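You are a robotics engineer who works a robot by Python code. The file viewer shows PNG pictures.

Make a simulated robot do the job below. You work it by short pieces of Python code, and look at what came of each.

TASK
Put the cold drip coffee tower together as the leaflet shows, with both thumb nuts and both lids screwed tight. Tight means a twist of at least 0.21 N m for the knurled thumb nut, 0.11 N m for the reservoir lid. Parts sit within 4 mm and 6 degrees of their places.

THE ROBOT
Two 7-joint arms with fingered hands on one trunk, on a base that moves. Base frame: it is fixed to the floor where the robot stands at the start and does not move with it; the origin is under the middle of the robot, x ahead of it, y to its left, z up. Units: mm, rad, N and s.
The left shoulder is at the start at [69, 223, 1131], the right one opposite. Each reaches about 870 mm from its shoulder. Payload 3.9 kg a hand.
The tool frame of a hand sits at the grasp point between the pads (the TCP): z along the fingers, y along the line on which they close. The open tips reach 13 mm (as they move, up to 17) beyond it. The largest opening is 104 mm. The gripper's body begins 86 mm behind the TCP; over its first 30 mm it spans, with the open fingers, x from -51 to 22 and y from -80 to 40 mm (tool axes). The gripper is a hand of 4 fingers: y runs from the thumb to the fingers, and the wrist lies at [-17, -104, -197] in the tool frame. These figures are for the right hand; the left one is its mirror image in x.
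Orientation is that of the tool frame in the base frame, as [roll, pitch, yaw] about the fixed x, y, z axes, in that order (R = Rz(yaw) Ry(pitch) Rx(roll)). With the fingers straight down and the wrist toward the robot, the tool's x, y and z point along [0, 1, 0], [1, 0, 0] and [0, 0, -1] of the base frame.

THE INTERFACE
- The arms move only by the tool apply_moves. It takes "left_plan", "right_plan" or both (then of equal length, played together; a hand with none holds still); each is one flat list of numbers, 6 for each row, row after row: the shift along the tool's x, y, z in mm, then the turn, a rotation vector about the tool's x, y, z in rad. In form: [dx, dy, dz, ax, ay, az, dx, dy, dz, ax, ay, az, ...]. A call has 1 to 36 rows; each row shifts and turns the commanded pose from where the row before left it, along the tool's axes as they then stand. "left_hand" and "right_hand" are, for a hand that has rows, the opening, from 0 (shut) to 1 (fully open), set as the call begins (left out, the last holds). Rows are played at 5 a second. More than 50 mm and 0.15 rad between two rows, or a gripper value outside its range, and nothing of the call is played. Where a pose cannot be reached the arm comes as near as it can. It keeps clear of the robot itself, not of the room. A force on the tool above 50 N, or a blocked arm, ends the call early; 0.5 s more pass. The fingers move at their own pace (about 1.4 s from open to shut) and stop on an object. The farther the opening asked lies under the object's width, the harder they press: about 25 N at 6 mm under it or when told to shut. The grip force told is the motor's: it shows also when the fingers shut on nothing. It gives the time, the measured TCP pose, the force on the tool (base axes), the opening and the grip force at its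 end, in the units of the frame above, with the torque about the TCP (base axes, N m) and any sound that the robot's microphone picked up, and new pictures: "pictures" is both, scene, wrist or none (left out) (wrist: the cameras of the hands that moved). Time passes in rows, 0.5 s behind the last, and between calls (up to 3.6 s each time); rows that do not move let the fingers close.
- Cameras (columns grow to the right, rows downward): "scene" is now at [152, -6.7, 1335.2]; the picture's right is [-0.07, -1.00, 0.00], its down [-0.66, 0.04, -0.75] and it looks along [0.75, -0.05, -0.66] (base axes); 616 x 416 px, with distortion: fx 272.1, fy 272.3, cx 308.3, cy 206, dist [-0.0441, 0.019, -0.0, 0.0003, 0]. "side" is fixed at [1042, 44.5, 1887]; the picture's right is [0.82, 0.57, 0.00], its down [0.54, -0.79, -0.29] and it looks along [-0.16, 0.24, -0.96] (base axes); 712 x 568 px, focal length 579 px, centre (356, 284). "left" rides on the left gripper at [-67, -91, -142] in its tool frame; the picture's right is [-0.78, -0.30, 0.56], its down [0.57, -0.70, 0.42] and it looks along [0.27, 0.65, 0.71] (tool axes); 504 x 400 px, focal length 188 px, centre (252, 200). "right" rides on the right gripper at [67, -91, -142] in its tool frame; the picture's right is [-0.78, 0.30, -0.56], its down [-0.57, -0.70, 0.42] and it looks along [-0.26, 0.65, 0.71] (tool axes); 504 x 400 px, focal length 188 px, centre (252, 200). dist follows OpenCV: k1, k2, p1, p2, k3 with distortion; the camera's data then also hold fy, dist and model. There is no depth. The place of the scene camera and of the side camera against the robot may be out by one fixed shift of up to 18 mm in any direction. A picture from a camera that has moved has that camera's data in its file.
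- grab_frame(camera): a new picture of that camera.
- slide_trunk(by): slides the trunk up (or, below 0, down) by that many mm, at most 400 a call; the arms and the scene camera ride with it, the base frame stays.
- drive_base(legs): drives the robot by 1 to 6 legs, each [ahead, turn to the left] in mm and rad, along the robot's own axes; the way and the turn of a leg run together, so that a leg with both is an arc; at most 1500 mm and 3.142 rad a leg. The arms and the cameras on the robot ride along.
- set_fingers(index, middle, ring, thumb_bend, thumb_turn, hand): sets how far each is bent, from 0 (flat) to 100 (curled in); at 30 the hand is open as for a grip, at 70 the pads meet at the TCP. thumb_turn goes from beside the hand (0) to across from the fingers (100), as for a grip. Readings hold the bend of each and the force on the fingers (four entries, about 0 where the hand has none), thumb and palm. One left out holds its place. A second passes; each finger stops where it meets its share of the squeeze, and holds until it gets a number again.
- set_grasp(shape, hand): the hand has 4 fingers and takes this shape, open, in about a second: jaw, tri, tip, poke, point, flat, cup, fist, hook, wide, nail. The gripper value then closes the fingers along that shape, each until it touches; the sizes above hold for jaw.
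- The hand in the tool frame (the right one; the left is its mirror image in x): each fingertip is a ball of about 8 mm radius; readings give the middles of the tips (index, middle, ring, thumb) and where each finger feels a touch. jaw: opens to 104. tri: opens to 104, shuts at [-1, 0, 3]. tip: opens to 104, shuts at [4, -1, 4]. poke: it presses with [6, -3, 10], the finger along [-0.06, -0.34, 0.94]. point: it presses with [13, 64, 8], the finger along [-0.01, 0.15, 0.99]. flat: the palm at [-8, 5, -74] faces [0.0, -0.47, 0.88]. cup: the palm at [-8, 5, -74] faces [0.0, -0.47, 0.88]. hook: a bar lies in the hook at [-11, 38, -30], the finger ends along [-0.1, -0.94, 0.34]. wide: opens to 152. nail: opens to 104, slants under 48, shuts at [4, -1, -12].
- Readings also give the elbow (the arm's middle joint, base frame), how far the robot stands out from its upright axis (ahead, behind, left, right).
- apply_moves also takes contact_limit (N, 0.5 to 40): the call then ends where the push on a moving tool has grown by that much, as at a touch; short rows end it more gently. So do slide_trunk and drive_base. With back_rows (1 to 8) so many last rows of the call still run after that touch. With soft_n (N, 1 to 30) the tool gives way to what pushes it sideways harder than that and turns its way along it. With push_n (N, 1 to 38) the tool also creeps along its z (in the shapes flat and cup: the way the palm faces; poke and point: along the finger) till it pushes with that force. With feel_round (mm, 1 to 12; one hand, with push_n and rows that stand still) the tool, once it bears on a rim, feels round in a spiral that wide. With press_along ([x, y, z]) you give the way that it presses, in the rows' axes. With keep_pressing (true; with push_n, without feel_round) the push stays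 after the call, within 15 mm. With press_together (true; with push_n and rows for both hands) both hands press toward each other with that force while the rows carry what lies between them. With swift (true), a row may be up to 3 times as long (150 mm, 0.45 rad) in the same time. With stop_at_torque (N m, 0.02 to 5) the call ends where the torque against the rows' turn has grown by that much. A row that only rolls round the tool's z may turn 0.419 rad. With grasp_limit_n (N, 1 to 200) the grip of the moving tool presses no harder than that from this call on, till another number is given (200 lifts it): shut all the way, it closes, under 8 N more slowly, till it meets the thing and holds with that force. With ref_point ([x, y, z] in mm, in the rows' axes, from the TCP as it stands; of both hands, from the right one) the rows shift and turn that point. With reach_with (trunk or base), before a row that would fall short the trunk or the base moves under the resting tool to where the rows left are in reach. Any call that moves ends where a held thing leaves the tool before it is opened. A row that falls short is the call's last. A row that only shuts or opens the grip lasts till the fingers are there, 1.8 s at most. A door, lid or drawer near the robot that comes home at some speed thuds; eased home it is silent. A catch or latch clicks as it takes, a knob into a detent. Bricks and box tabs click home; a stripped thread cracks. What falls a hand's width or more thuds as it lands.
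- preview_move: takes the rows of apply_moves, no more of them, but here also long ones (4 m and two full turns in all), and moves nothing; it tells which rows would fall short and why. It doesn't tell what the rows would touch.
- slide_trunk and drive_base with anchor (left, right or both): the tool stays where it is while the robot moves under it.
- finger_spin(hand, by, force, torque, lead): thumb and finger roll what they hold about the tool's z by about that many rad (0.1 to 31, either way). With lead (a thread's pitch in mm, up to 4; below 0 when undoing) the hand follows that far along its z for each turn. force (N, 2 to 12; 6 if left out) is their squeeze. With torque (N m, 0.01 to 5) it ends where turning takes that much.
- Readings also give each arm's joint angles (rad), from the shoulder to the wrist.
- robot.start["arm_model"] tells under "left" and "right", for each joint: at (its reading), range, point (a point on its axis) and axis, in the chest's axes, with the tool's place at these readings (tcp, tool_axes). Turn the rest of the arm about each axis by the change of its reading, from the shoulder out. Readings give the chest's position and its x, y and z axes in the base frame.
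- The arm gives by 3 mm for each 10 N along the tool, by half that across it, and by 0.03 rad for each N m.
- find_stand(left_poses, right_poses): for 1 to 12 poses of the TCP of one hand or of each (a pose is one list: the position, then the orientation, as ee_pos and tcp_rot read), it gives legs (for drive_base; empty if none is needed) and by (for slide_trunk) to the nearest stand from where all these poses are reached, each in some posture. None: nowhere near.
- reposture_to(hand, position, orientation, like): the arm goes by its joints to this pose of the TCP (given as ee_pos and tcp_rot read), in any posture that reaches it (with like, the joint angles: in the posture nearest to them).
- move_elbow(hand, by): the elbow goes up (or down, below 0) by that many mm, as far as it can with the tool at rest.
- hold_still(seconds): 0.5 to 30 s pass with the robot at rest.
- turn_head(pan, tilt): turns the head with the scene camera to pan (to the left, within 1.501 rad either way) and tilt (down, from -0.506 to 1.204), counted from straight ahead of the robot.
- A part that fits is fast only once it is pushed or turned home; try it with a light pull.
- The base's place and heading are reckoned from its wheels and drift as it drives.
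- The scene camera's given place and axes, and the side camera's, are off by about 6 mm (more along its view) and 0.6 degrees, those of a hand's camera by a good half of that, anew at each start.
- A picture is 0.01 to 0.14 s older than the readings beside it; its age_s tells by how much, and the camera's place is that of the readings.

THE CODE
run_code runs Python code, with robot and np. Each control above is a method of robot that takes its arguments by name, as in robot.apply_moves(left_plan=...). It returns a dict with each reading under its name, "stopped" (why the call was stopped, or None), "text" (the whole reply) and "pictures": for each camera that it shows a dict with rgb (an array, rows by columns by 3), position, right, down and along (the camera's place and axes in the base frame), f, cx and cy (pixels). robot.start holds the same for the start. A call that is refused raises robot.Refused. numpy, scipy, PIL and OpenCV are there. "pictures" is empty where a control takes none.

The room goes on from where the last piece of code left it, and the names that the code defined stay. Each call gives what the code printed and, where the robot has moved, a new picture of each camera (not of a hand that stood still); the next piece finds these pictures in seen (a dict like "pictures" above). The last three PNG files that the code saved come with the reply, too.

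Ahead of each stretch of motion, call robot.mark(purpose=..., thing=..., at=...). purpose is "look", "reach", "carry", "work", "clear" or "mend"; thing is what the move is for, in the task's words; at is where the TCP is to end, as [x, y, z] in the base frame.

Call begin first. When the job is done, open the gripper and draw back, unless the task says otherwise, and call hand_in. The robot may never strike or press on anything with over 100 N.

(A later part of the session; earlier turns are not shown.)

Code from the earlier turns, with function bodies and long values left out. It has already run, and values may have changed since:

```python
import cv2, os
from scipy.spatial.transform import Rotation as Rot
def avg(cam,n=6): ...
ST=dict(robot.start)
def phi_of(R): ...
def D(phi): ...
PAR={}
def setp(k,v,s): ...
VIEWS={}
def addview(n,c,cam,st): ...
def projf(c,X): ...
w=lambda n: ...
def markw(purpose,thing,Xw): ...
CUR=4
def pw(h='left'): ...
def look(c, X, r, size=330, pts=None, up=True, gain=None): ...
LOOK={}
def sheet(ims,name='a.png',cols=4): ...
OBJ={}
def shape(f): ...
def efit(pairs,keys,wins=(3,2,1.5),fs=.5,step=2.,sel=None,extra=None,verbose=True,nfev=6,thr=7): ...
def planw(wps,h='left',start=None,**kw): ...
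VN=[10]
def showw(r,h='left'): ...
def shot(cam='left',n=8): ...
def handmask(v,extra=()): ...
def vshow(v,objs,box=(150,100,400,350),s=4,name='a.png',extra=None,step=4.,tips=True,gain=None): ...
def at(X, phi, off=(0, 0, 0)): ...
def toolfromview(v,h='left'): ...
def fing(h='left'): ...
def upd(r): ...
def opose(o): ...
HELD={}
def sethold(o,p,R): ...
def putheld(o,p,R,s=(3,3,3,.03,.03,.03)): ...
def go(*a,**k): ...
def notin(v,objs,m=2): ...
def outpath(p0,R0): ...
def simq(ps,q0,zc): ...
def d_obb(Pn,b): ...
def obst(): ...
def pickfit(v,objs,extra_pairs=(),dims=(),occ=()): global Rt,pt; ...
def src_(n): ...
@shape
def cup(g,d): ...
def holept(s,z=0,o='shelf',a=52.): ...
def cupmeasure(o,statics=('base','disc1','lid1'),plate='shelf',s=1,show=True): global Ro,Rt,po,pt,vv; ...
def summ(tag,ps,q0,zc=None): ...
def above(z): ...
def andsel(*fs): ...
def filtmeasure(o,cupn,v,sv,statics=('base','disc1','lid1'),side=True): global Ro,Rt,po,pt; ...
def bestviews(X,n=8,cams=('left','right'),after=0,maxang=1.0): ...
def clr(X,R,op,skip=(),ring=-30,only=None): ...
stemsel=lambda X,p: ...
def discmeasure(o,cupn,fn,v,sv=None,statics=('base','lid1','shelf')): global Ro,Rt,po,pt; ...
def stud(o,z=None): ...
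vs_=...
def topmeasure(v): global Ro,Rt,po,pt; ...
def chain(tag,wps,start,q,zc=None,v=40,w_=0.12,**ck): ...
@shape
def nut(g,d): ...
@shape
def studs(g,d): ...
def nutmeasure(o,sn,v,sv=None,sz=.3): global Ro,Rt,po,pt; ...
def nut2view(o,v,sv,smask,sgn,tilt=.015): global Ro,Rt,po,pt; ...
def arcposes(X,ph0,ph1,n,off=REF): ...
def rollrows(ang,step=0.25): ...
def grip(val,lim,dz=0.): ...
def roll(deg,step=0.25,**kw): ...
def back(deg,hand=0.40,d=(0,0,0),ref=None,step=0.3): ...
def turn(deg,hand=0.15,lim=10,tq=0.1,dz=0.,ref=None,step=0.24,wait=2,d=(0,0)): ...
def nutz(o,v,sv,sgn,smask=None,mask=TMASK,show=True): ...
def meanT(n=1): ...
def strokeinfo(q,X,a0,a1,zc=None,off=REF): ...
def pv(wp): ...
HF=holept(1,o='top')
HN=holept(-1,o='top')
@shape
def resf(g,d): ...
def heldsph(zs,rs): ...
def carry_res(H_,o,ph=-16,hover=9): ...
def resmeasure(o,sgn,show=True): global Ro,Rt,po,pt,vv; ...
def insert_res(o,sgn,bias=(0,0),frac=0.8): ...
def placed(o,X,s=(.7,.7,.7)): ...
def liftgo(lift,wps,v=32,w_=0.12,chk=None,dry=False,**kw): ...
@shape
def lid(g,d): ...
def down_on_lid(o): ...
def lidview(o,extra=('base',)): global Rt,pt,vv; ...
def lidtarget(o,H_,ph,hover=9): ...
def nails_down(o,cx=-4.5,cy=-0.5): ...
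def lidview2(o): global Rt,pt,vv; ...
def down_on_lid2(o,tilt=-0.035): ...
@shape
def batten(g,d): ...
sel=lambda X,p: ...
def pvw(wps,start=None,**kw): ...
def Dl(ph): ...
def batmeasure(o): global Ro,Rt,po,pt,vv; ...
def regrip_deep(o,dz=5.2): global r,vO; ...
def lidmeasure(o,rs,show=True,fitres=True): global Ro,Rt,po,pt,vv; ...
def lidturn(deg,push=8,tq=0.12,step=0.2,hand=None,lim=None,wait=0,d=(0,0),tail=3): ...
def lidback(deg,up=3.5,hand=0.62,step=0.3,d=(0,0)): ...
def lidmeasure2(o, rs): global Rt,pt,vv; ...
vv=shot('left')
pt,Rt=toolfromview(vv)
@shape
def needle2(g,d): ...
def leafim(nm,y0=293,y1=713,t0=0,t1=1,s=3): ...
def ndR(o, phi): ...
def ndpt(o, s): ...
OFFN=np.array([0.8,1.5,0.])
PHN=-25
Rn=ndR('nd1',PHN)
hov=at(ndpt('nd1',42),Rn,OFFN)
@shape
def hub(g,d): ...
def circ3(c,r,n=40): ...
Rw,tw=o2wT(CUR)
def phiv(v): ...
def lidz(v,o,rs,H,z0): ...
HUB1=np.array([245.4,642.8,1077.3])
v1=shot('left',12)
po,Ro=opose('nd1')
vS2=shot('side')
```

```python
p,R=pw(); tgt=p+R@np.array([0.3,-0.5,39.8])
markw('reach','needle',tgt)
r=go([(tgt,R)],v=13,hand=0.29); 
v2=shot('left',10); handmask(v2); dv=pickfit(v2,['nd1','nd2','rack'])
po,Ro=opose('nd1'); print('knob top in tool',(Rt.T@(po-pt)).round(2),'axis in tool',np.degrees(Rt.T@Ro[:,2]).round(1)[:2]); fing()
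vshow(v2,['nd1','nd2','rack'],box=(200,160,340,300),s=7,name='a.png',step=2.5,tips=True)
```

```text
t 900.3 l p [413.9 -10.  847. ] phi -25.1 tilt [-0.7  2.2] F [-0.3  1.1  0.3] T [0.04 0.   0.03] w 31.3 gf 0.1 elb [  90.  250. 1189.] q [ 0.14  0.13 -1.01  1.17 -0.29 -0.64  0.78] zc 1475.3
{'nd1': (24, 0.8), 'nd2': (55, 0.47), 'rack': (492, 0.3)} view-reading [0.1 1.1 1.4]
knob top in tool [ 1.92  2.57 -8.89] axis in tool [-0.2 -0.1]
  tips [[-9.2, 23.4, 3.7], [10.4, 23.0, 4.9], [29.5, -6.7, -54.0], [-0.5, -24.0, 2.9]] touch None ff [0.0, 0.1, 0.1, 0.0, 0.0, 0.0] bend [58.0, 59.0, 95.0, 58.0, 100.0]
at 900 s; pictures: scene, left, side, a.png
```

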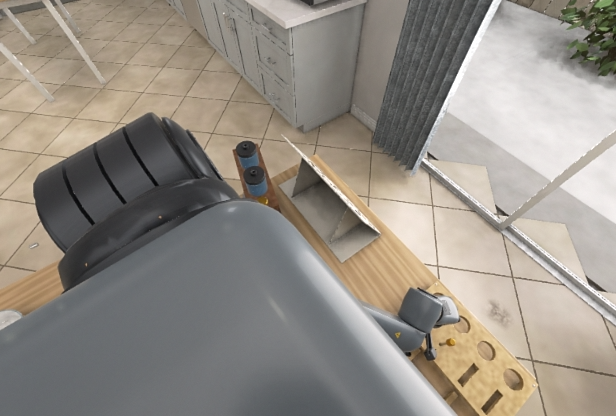

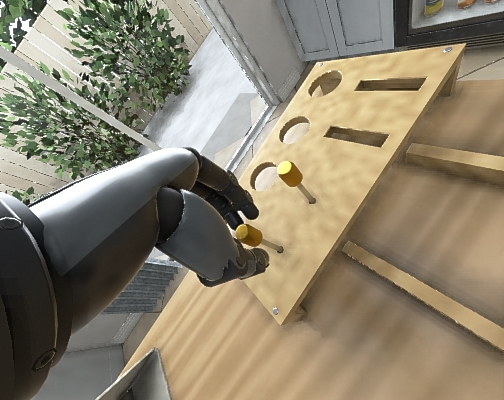

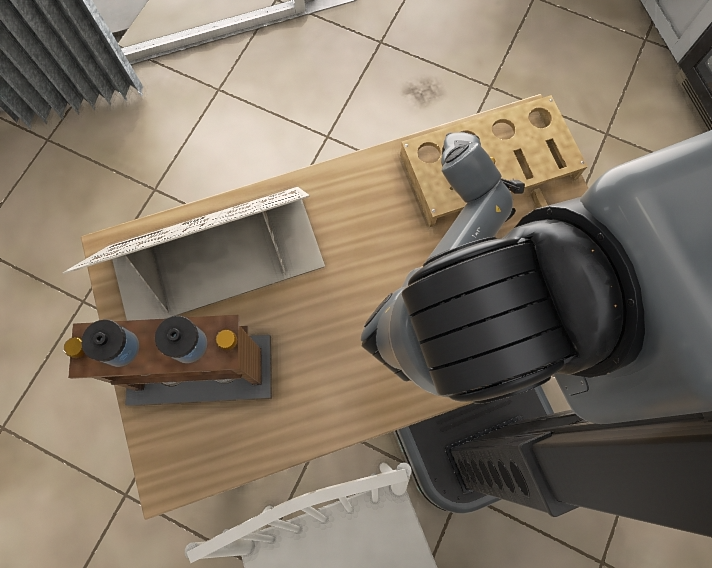

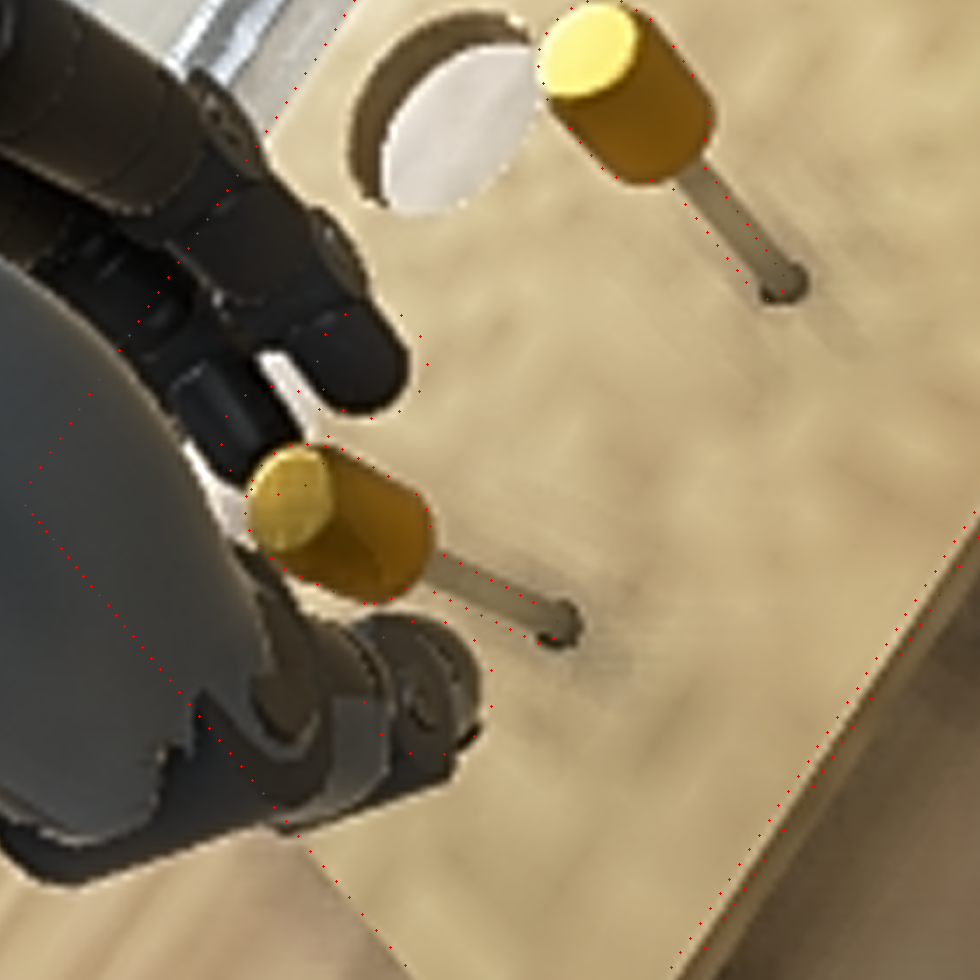

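```python
markw('reach','needle',pw()[0])
r=upd(robot.apply_moves(left_plan=[0.3,0.8,0.,0.,0.,0.]+[0.]*6*3,left_hand=0.05,grasp_limit_n=9)); showw(r); fing()
v3=shot('left',10); handmask(v3)
vshow(v3,['nd1'],box=(200,180,310,280),s=9,name='a.png',step=2.5,tips=True)
```

```text
t 901.9 l p [415.6  -8.4 846.5] phi -25.1 tilt [-0.7  2.2] F [-0.1  0.2  0.5] T [ 0.    0.01 -0.02] w 12.0 gf 8.9 elb [  90.  250. 1189.] q [ 0.14  0.13 -1.01  1.17 -0.29 -0.64  0.78] zc 1475.3
  tips [[-7.8, 12.9, 4.9], [10.7, 14.0, 2.8], [30.0, -6.8, -62.0], [0.0, -12.8, 2.5]] touch [[-4.1, 8.2, 3.9], [8.3, 8.8, 3.9], None, [2.4, -7.1, 1.7]] ff [3.5, 3.8, 0.0, 0.1, 6.5, 0.1] bend [67.0, 66.0, 100.0, 65.0, 100.0]
at 902 s; pictures: scene, left, side, a.png
```

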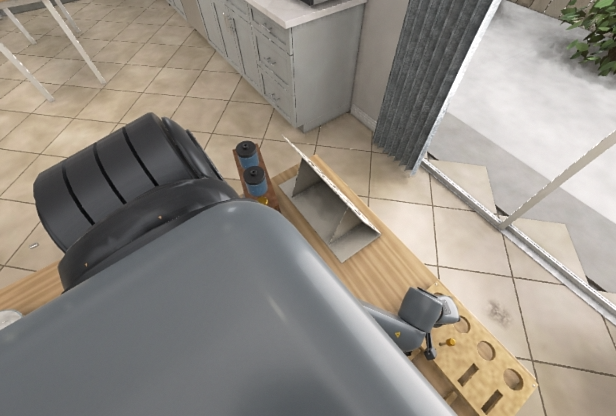

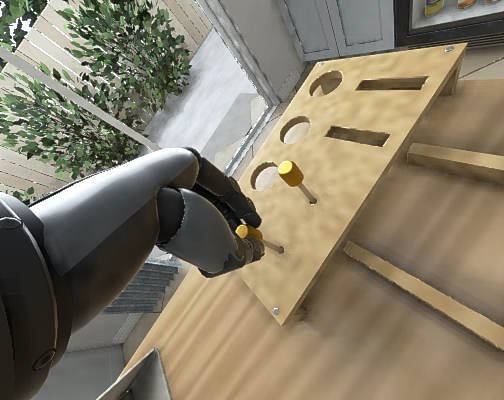

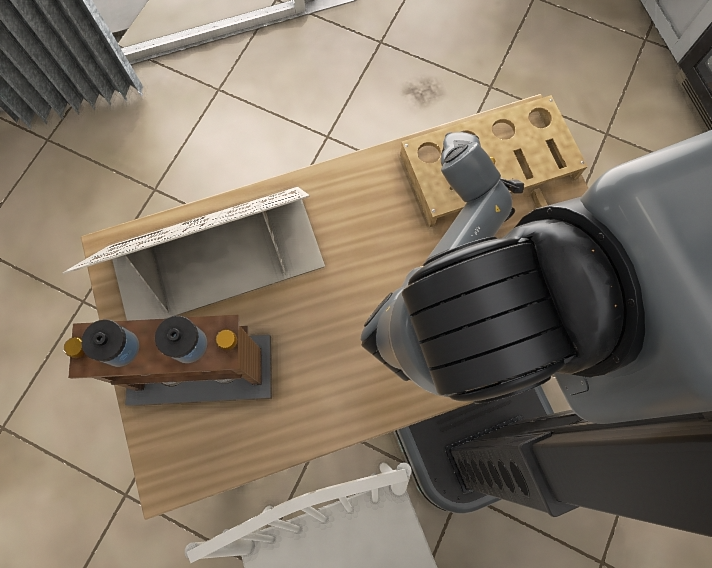

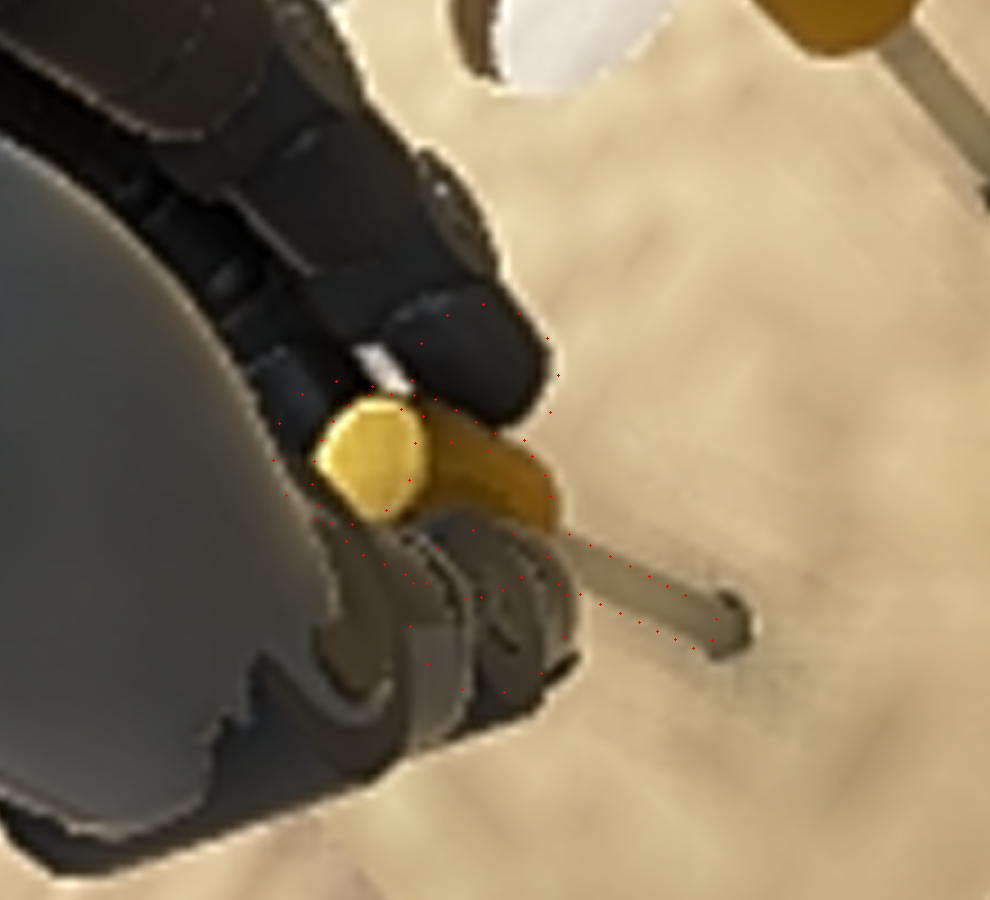

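```python
dv=pickfit(v3,['nd2','rack']); sethold('nd1',pt,Rt); print(HELD['nd1'][0].round(1))
p,R=pw(); markw('carry','needle',p-R[:,2]*82)
rows=[x for dz in (4,9,14,17,17,13,8) for x in (0.,0.,-float(dz),0.,0.,0.)]
r=upd(robot.apply_moves(left_plan=rows)); showw(r); fing()
v4=shot('left',16); handmask(v4); dv=pickfit(v4,['nd2','rack'])
putheld('nd1',pt,Rt)
po,Ro=opose('nd1')
vshow(v4,['nd1'],box=(225,205,325,285),s=11,name='a.png',step=2.5,tips=False,extra=np.array([po-Ro[:,2]*s for s in (100,110,120,130,135)]))
```

```text
{'nd2': (55, 0.49), 'rack': (496, 0.27)} view-reading [-1.5  0.3  3.3]
[ 1.   2.9 -7.5]
t 903.7 l p [417.1 -11.5 930. ] phi -25.2 tilt [-0.5  2.2] F [ 0.6 -0.3 -0.4] T [-0.02 -0.07  0.  ] w 12.0 gf 9.4 elb [  86.  278. 1188.] q [ 0.13  0.22 -1.    1.52 -0.18 -0.9   0.68] zc 1475.3
  tips [[-8.8, 12.4, 3.5], [10.7, 14.0, 2.8], [29.5, -4.7, -64.5], [0.0, -12.8, 2.5]] touch [[-4.0, 9.3, 3.4], [7.6, 8.7, 2.7], None, [2.3, -7.6, 2.1]] ff [3.6, 4.0, 0.0, 0.0, 6.5, 0.1] bend [67.0, 66.0, 100.0, 65.0, 100.0]
{'nd2': (39, 0.23), 'rack': (411, 0.14)} view-reading [0.2 0.1 0.2]
at 904 s; pictures: scene, left, side, a.png
```

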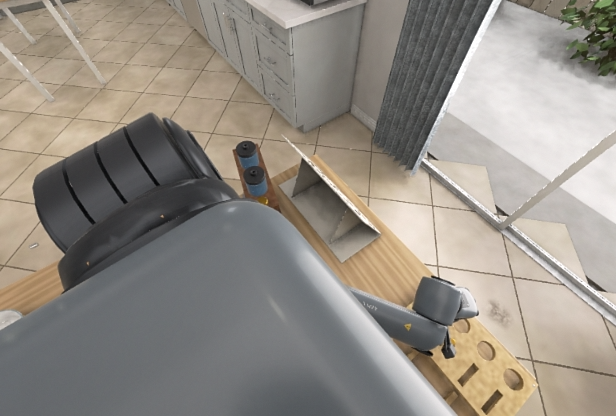

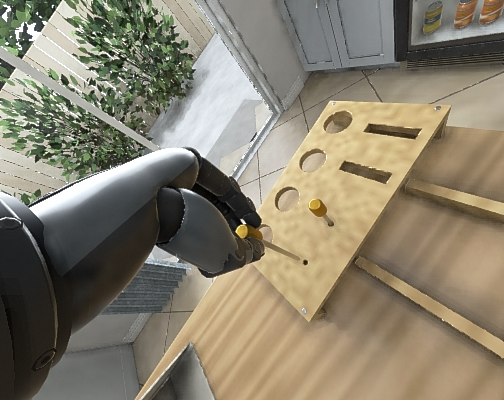

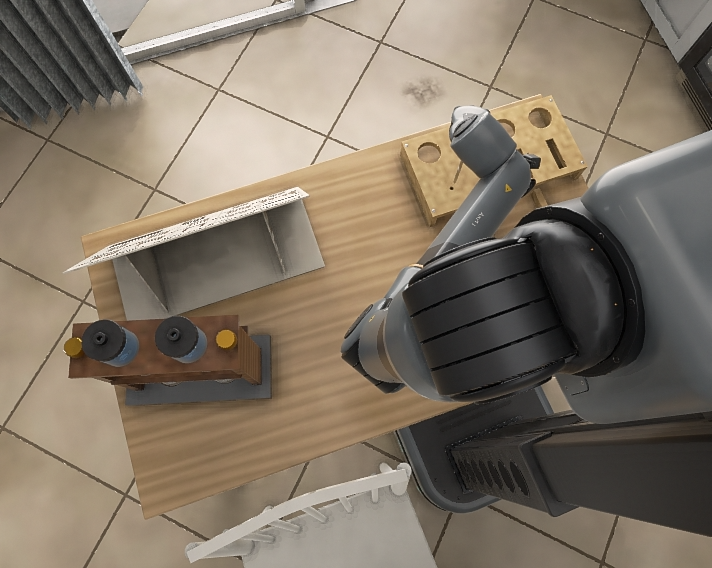

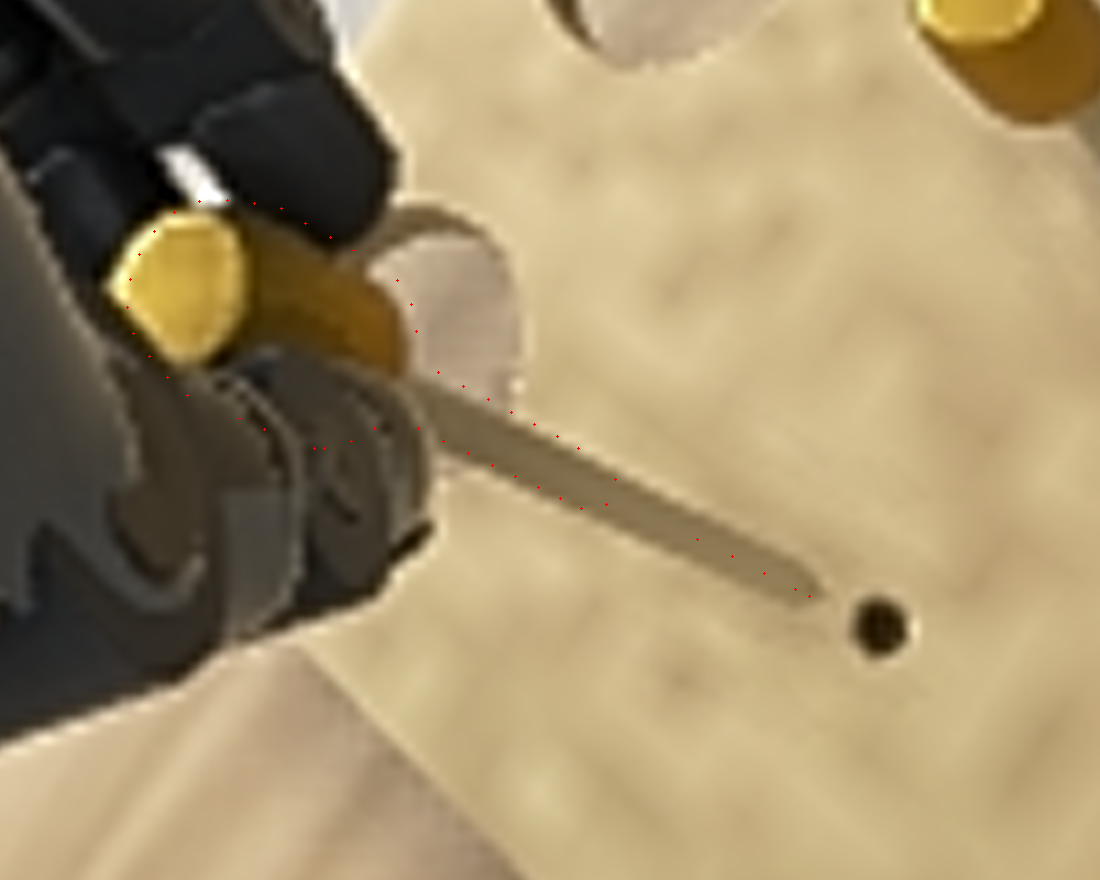

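```python
@shape
def needle3(g,d):
    r,H,rs,L,rt,ct,tp=d
    g.part(g.circ(rt,0),g.circ(r,-ct),g.circ(r,-H+1.5),g.circ(r-.8,-H)); g.part(g.circ(rs,-H),g.circ(rs,-L+tp),g.circ(.8,-L))
setp('d_needle3',[8.5,22.3,2.55,135.3,6.8,5.6,3],[.3,.5,.3,.01,.3,.5,2])
OBJ['nd1']='needle3'
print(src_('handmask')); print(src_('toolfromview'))
def tippx(v,guess,rad=7):
    # the stem's end in the picture: steepest change along the stem's middle line
    return None
def ndfit(v,o,pt,Rt,show=True,dims=False):
    putheld(o,pt,Rt,s=(.8,.8,.6,.001,.02,.02))
    st=efit([(v,o)],['o_'+o]+(['d_needle3'] if dims else []),wins=(2.5,1.8,1.3),fs=.4,step=1.,thr=5,verbose=False)
    po,Ro=opose(o); tip=po-Ro[:,2]*PAR['d_needle3'][3]
    print(st,'knob',(Rt.T@(po-pt)).round(2),'tip',(Rt.T@(tip-pt)).round(2),'tilt W',np.degrees(Ro[:2,2]).round(1))
    return po,Ro,tip
c=VIEWS[v4]; c['mask']=None
m=np.zeros(c['rgb'].shape[:2],np.uint8)
NM=np.array([(0,140),(200,140),(262,205),(262,228),(247,226),(240,222),(233,229),(235,234),(244,240),(250,235),(260,237),(267,243),(267,262),(200,300),(0,400)])
cv2.fillPoly(m,[NM.astype(np.int32)],1); c['mask']=m
po,Ro,tip=ndfit(v4,'nd1',pt,Rt,dims=True); print(PAR['d_needle3'].round(2))
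vshow(v4,['nd1'],box=(225,205,325,285),s=11,name='a.png',step=1.5,tips=False)
```

```text
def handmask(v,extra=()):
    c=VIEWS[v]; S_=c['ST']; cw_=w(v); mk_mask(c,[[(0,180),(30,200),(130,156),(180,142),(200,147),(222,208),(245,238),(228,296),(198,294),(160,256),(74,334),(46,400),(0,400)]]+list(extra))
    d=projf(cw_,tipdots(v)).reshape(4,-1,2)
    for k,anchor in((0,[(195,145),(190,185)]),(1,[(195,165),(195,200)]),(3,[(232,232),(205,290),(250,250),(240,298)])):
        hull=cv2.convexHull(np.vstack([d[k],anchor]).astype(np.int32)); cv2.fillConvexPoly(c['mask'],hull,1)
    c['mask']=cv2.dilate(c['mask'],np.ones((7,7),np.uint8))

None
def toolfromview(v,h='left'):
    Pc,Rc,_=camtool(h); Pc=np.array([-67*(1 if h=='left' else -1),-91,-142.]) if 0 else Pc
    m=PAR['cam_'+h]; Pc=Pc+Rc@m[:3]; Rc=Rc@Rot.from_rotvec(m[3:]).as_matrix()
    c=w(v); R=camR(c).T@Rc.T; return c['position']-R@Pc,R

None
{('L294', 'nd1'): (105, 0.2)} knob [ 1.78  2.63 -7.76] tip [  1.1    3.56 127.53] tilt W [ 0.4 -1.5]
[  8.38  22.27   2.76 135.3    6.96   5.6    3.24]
at 904 s; pictures: a.png
```

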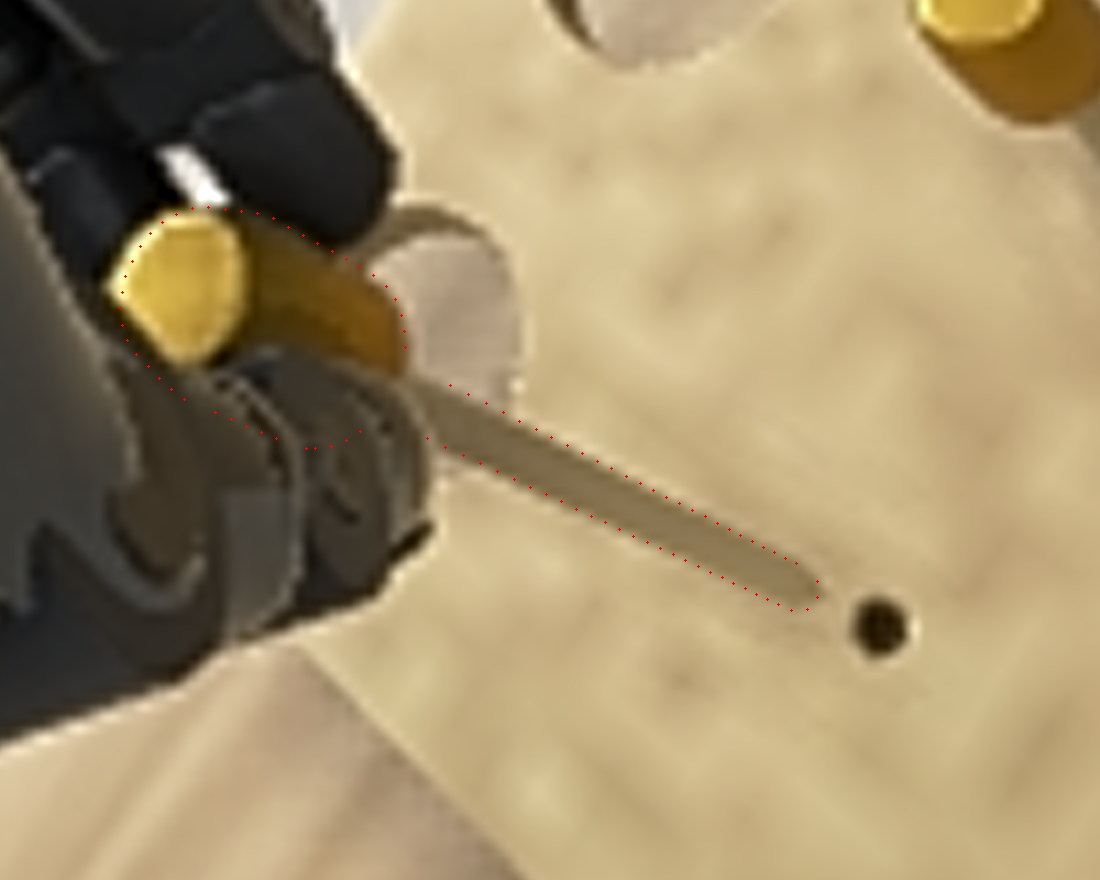

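```python
sethold('nd1',pt,Rt); tk,Rk=HELD['nd1']; TIP=tk-Rk[:,2]*135.3
def uprightR(phi,Rk):
    R=D(phi); a=R@Rk[:,2]; ax=np.cross(a,[0,0,1.]); return Rot.from_rotvec(ax).as_matrix()@R
Ri=uprightR(PHN,Rk); ins=at(HUB1+[0,0,12]-np.array([1,-1.5,-2.5]),Ri,TIP); print(ins)
NH=(np.array([TIP*s+tk*(1-s) for s in np.linspace(0.1,1,13)]),np.array([9,9]+[3]*11,float))
markw('carry','needle',ins)
wps=[(np.array([425,10,985.]),D(PHN),25),(np.array([440,130,1095.]),D(PHN)),(np.array([425,300,1185.]),D(PHN)),(np.array([325,540,1232.]),Ri),(ins+[6,-8,14],Ri,15),(ins,Ri)]
go(wps,v=31,chk=dict(op=12,ring=-30,held=NH,skip=('nd1',),lim=40),dry=True)
p,R=pw(); rows,ps=planw(wps,v=31,w=0.125); summ('carry',ps,np.array(ST['left_joint angles']))
```

```text
[ 241.232  643.856 1219.347]
rows 28 ikfail [] q [-0.63  0.95  0.9   1.79  1.66 -1.46 -0.89] min|q6| 0.92 elbow [-105.  469. 1359.] near {('held', 'rack'): (34, 0), ('held', 'lid1'): (11, 27), ('held', 'res1'): (27, 27)}
carry 28 bad 0 maxstep 0.12 q [-0.63  0.95  0.9   1.79  1.66 -1.46 -0.89] minq6 0.92 maxq4 2.36
at 904 s; pictures: scene, side
```

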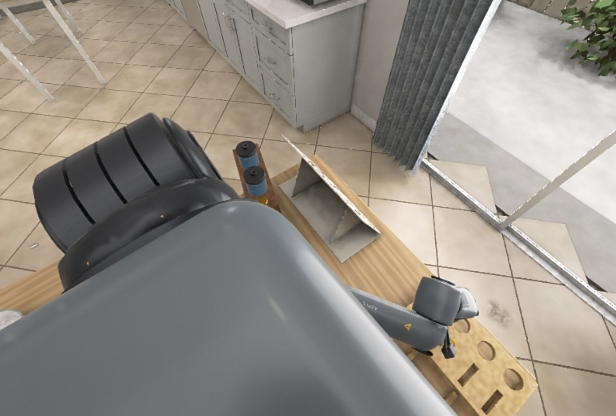

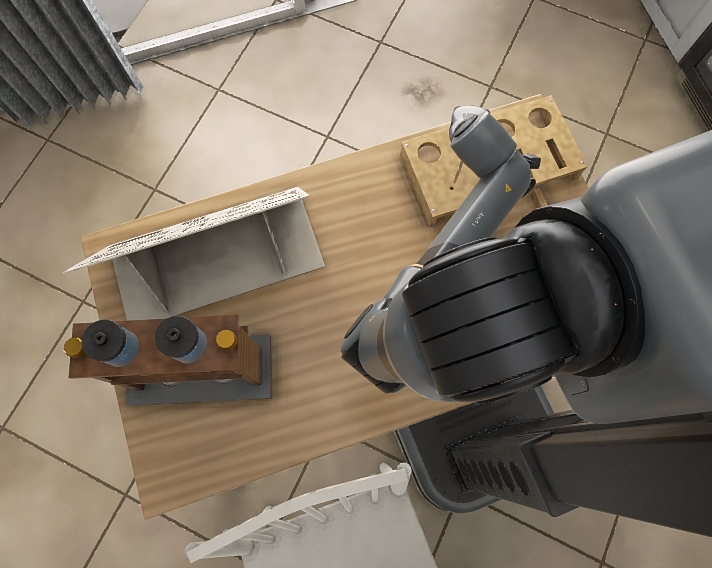

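```python
r=go(wps,v=31); fing()
def hubview(o,lidn,H):
    global vv,pt,Rt,po,Ro,tip
    vv=shot('left',16); c=VIEWS[vv]; m=np.zeros(c['rgb'].shape[:2],np.uint8); cv2.fillPoly(m,[NM.astype(np.int32)],1)
    m2=m.copy(); cv2.line(m2,(250,237),(301,260),1,9); c['mask']=cv2.dilate(m2,np.ones((5,5),np.uint8))
    setp('v_'+vv,[0.8,-.8,-1.5,-.001,.002,-.003],[2,2,1.5,.004,.004,.004])
    oc=['lid1','lid2','res1','res2']+[x for x in('nd1','nd2') if x!=o and opose(x)[0][2]>900]
    prs=[(vv,x) for x in('top','nut1','nut2','lid1','lid2','res1','res2')]
    sel={'top':notin(vv,oc+['nut1','nut2'],m=3),'nut1':notin(vv,oc,m=3),'nut2':notin(vv,oc,m=3),'res1':notin(vv,[x for x in oc if x!='res1'],m=2),'res2':notin(vv,[x for x in oc if x!='res2'],m=2)}
    st=efit(prs,['v_'+vv],wins=(4,3,2,1.5,1.2),fs=.4,sel=sel,verbose=False,step=1.5); pt,Rt=toolfromview(vv)
    print({k[1]:x for k,x in st.items()},'view-reading',(pt-pw()[0]).round(1))
    c['mask']=m; po,Ro,tip=ndfit(vv,o,pt,Rt); print('tip-hub',(tip-H).round(2))
    cir=np.vstack([circ3(H,8.3,20),circ3(H,3.2,10)])
    vshow(vv,[o,lidn,'top'],box=(250,215,360,315),s=10,name='a.png',gain=.7,step=2.,tips=False,extra=cir)
hubview('nd1','lid1',HUB1)
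```

```text
t 909.7 l p [ 239.7  642.7 1218.4] phi -25.0 tilt [-0.   0.3] F [-0.4  0.2 -1.3] T [-0.02 -0.   -0.01] w 12.2 gf 8.9 elb [-103.  467. 1350.] q [-0.62  0.93  0.91  1.79  1.65 -1.48 -0.89] zc 1474.1
  tips [[-8.8, 12.4, 3.5], [10.7, 14.0, 2.8], [29.5, -4.7, -64.5], [0.0, -12.8, 2.5]] touch [[-2.8, 8.6, 4.1], [8.4, 9.1, 3.4], None, [1.9, -7.1, 2.5]] ff [3.6, 4.5, 0.0, 0.0, 6.3, 0.1] bend [67.0, 66.0, 100.0, 65.0, 100.0]
{'top': (286, 0.22), 'nut1': (46, 0.31), 'nut2': (38, 0.38), 'lid1': (75, 0.14), 'lid2': (94, 0.11), 'res1': (32, 0.08), 'res2': (34, 0.35)} view-reading [ 1.  -2.  -1.7]
{('L295', 'nd1'): (104, 0.19)} knob [ 2.37  2.72 -8.3 ] tip [  1.61   1.59 126.99] tilt W [ 0.6 -0.5]
tip-hub [-2.7   0.   12.41]
at 910 s; pictures: scene, left, side, a.png
```

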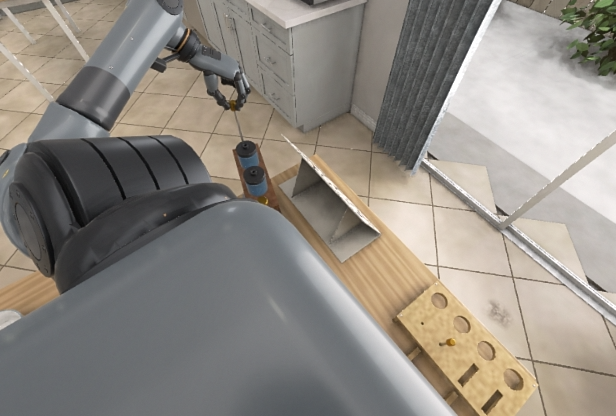

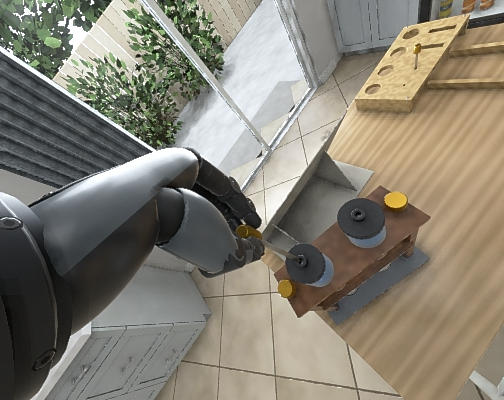

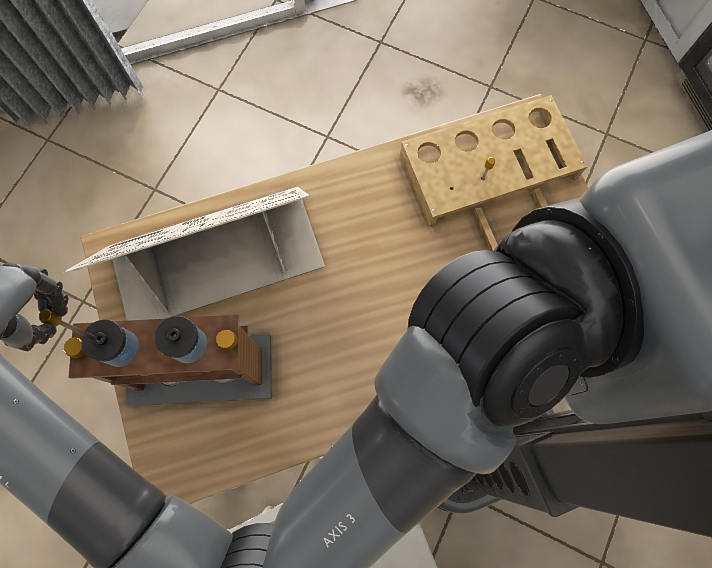

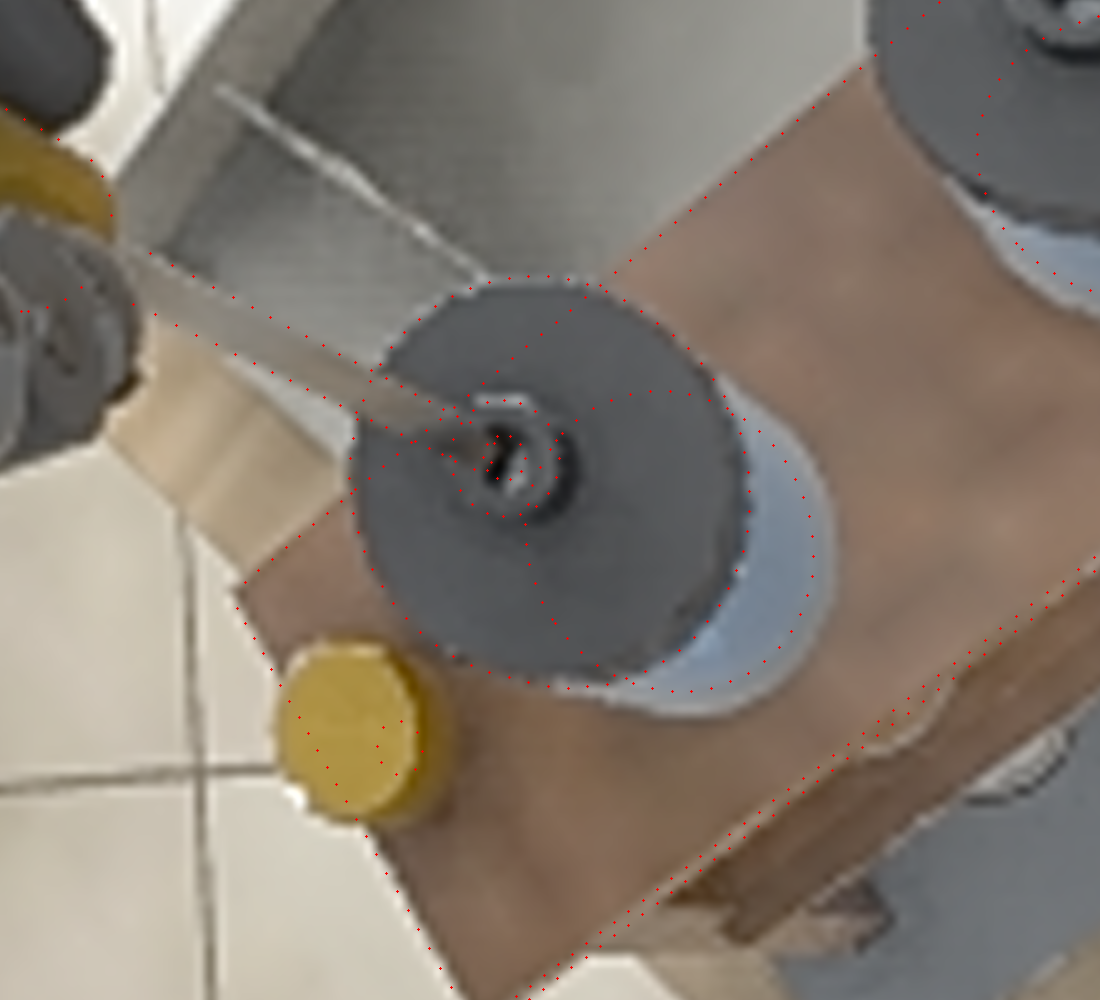

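```python
def avgshot(cam,n=10):
    VN[0]+=1; nm={'scene':'C','side':'S'}[cam]+str(VN[0]); c=addview(nm,avg(cam,n),'scene2' if cam=='scene' else cam,CUR); c['ST']=dict(ST); return nm
def crosscheck(o,H,lidn):
    global vs_,vc_
    vs_=avgshot('side'); vc_=avgshot('scene'); ims=[]
    for v in (vs_,vc_):
        setp('v_'+v,np.zeros(6),[3,3,3,.003,.003,.003])
        m=np.zeros(VIEWS[v]['rgb'].shape[:2],np.uint8); po,Ro=opose(o); a=projf(w(v),np.array([po,po-Ro[:,2]*135])).round().astype(int); cv2.line(m,tuple(map(int,a[0])),tuple(map(int,a[1])),1,7); VIEWS[v]['mask']=m
        oc=['lid1','lid2','res1','res2']
        st=efit([(v,'lid1'),(v,'lid2')]+([(v,'nut2'),(v,'top')] if v==vs_ else []),['v_'+v],wins=(3,2,1.5,1.2),fs=.4,step=1.,verbose=False,sel={'top':notin(v,oc+['nut1','nut2'],m=3)}); print(v,st,PAR['v_'+v].round(3))
        VIEWS[v]['mask']=None
        po,Ro=opose(o); ax=np.array([po-Ro[:,2]*s for s in np.arange(30,135.4,7.5)])
        ims.append(look(v,H+[0,0,35],55,size=700,gain=.7,pts=[ax,np.vstack([circ3(H,8.3,16),H[None]]),circ3(H-[0,0,10],29.4,40)]))
    sheet(ims,'b.png',2)
crosscheck('nd1',HUB1,'lid1')
```

```text
S296 {('S296', 'lid1'): (129, 0.18), ('S296', 'lid2'): (134, 0.19), ('S296', 'nut2'): (58, 0.51), ('S296', 'top'): (523, 0.34)} [ 3.82  -9.557 -3.735  0.011  0.003  0.001]
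C297 {('C297', 'lid1'): (52, 0.07), ('C297', 'lid2'): (66, 0.09)} [-1.577 -2.957 -0.186 -0.002  0.001 -0.001]
at 910 s; pictures: b.png
```

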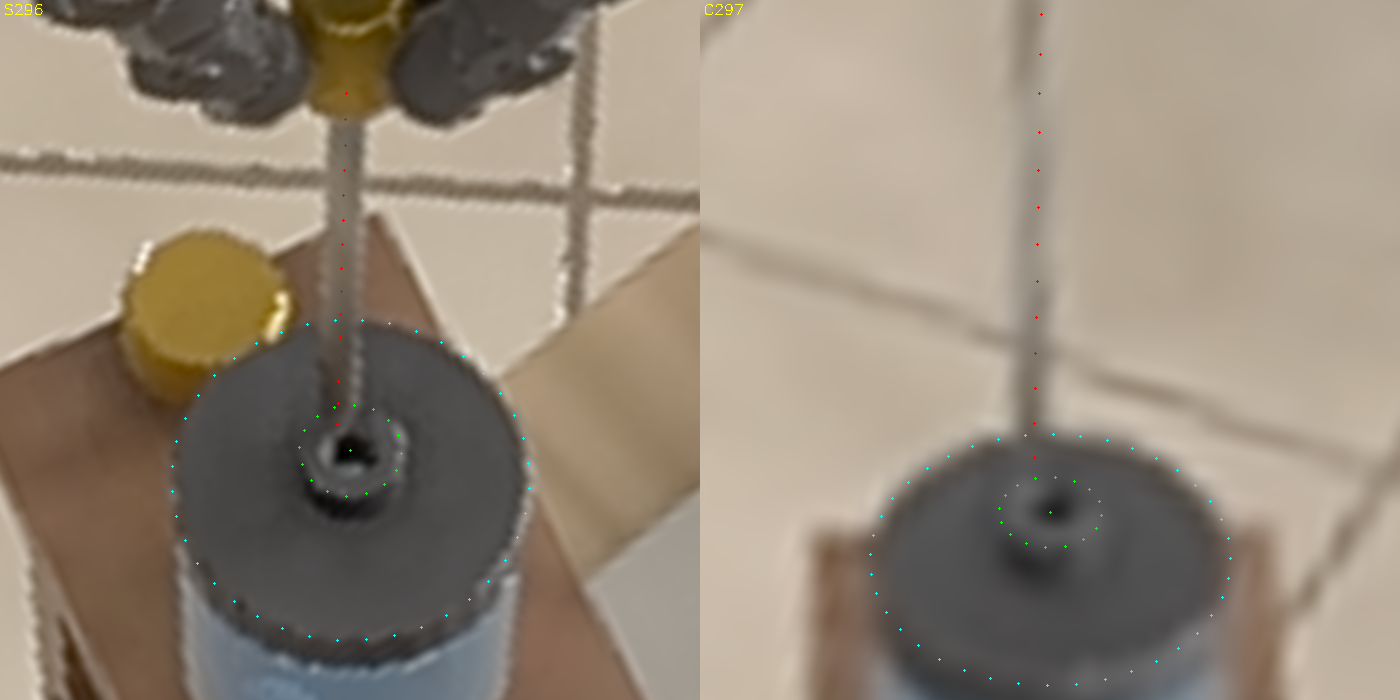

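```python
A=np.array([LOOK[vs_][2][:2],LOOK[vc_][2][:2]]); d=np.linalg.solve(A,[-1.9,-3.4]); print(A.round(2),d)
p,R=pw(); dW=np.array([3.1,-0.3,-7.5])
markw('carry','needle',p+dW)
rows=[float(x) for f in (.6,.4) for x in list(R.T@(dW*f))+[0,0,0]]
r=upd(robot.apply_moves(left_plan=rows)); showw(r); print(pw()[0]-p)
hubview('nd1','lid1',HUB1); crosscheck('nd1',HUB1,'lid1')
```

```text
[[ 0.75 -0.66]
 [ 0.96 -0.29]] [-4.128 -1.847]
t 911.3 l p [ 243.1  642.4 1211.9] phi -25.0 tilt [-0.   0.3] F [ 0.2 -0.3 -0.4] T [ 0.03 -0.03 -0.02] w 12.1 gf 9.2 elb [-101.  467. 1349.] q [-0.61  0.93  0.89  1.78  1.63 -1.46 -0.9 ] zc 1474.1
[ 3.405 -0.325 -6.5  ]
{'top': (292, 0.25), 'nut1': (44, 0.25), 'nut2': (38, 0.45), 'lid1': (77, 0.14), 'lid2': (97, 0.17), 'res1': (33, 0.09), 'res2': (34, 0.32)} view-reading [ 1.2 -2.1 -2.1]
{('L298', 'nd1'): (100, 0.11)} knob [ 2.27  2.78 -8.22] tip [  4.04   1.29 127.06] tilt W [ 0.4 -1.6]
tip-hub [1.48 2.   5.47]
S299 {('S299', 'lid1'): (128, 0.19), ('S299', 'lid2'): (134, 0.19), ('S299', 'nut2'): (59, 0.51), ('S299', 'top'): (525, 0.33)} [ 3.54  -8.963 -3.452  0.01   0.003  0.001]
C300 {('C300', 'lid1'): (52, 0.07), ('C300', 'lid2'): (66, 0.08)} [-1.668 -3.057 -0.086 -0.002  0.001 -0.001]
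at 911 s; pictures: scene, left, side, a.png, b.png
```

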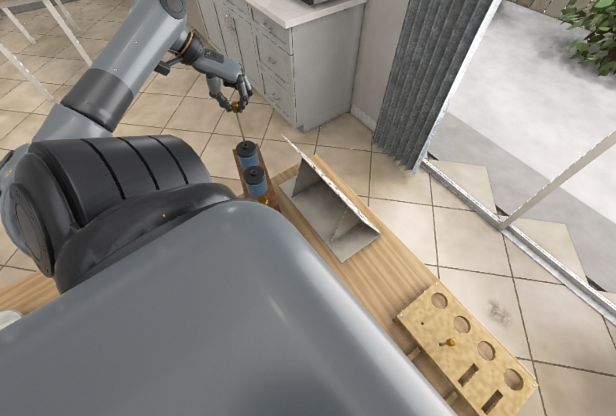

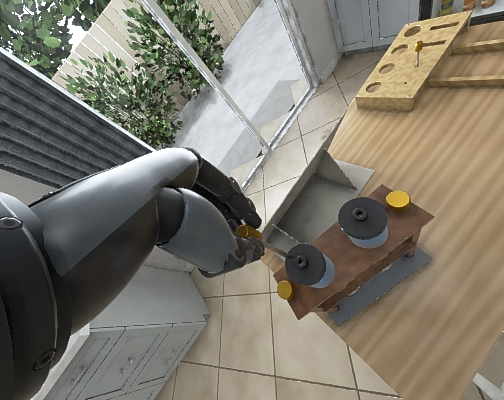

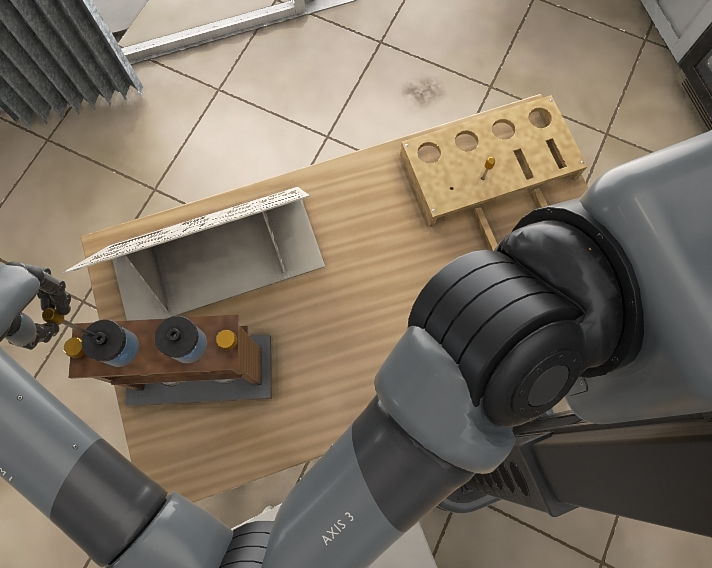

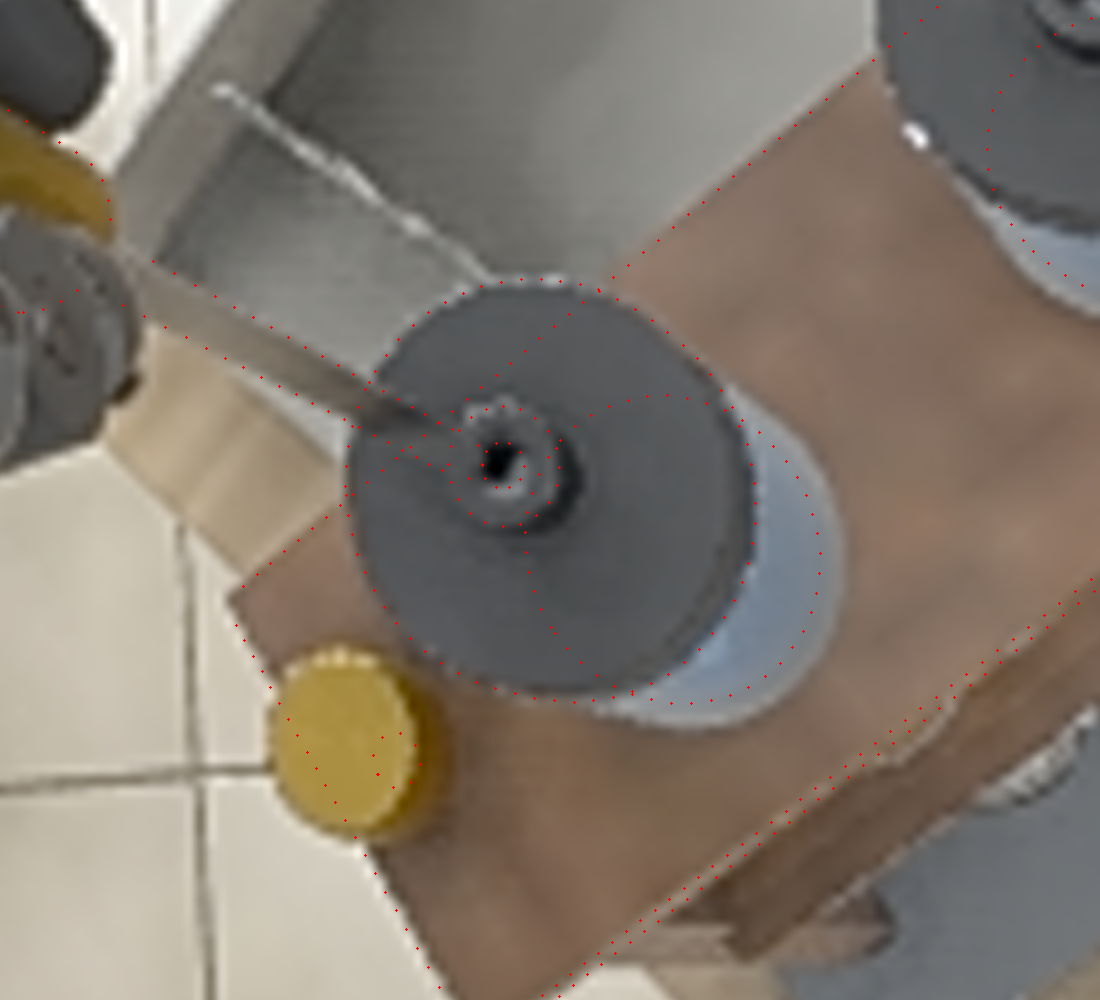

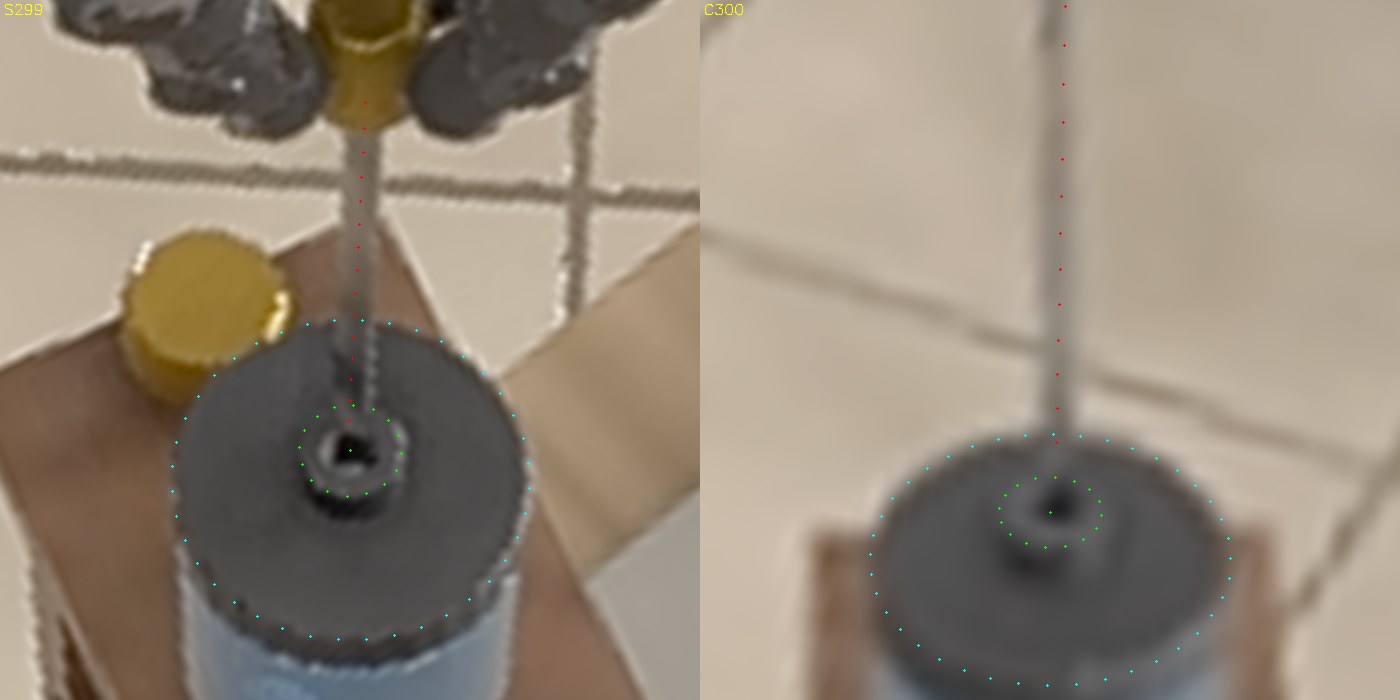

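```python
def stemstrip(v,a=(264.,242.),b=(299.5,259.3),s=16,ext=(-2,14),half=9,gain=.7):
    a=np.array(a); b=np.array(b); L=np.linalg.norm(b-a); u=(b-a)/L; n=np.array([-u[1],u[0]])
    U,Nn=np.meshgrid(np.arange(ext[0],L+ext[1],1/s),np.arange(-half,half,1/s)); P=(a+U[...,None]*u+Nn[...,None]*n).astype(np.float32)
    im=cv2.remap((255*(np.clip(VIEWS[v]['rgb'],0,255)/255)**gain).astype(np.float32),P[...,0],P[...,1],cv2.INTER_CUBIC).clip(0,255).astype(np.uint8)
    im[half*s,::8]=(255,0,0); im[::8,int((L-ext[0])*s)]=(255,0,0); cv2.putText(im,v,(3,14),0,0.5,(255,255,0),1); return im
sheet([stemstrip(v) for v in (v4,'L295','L298')],'a.png',1)
```

```text
at 911 s; pictures: a.png
```

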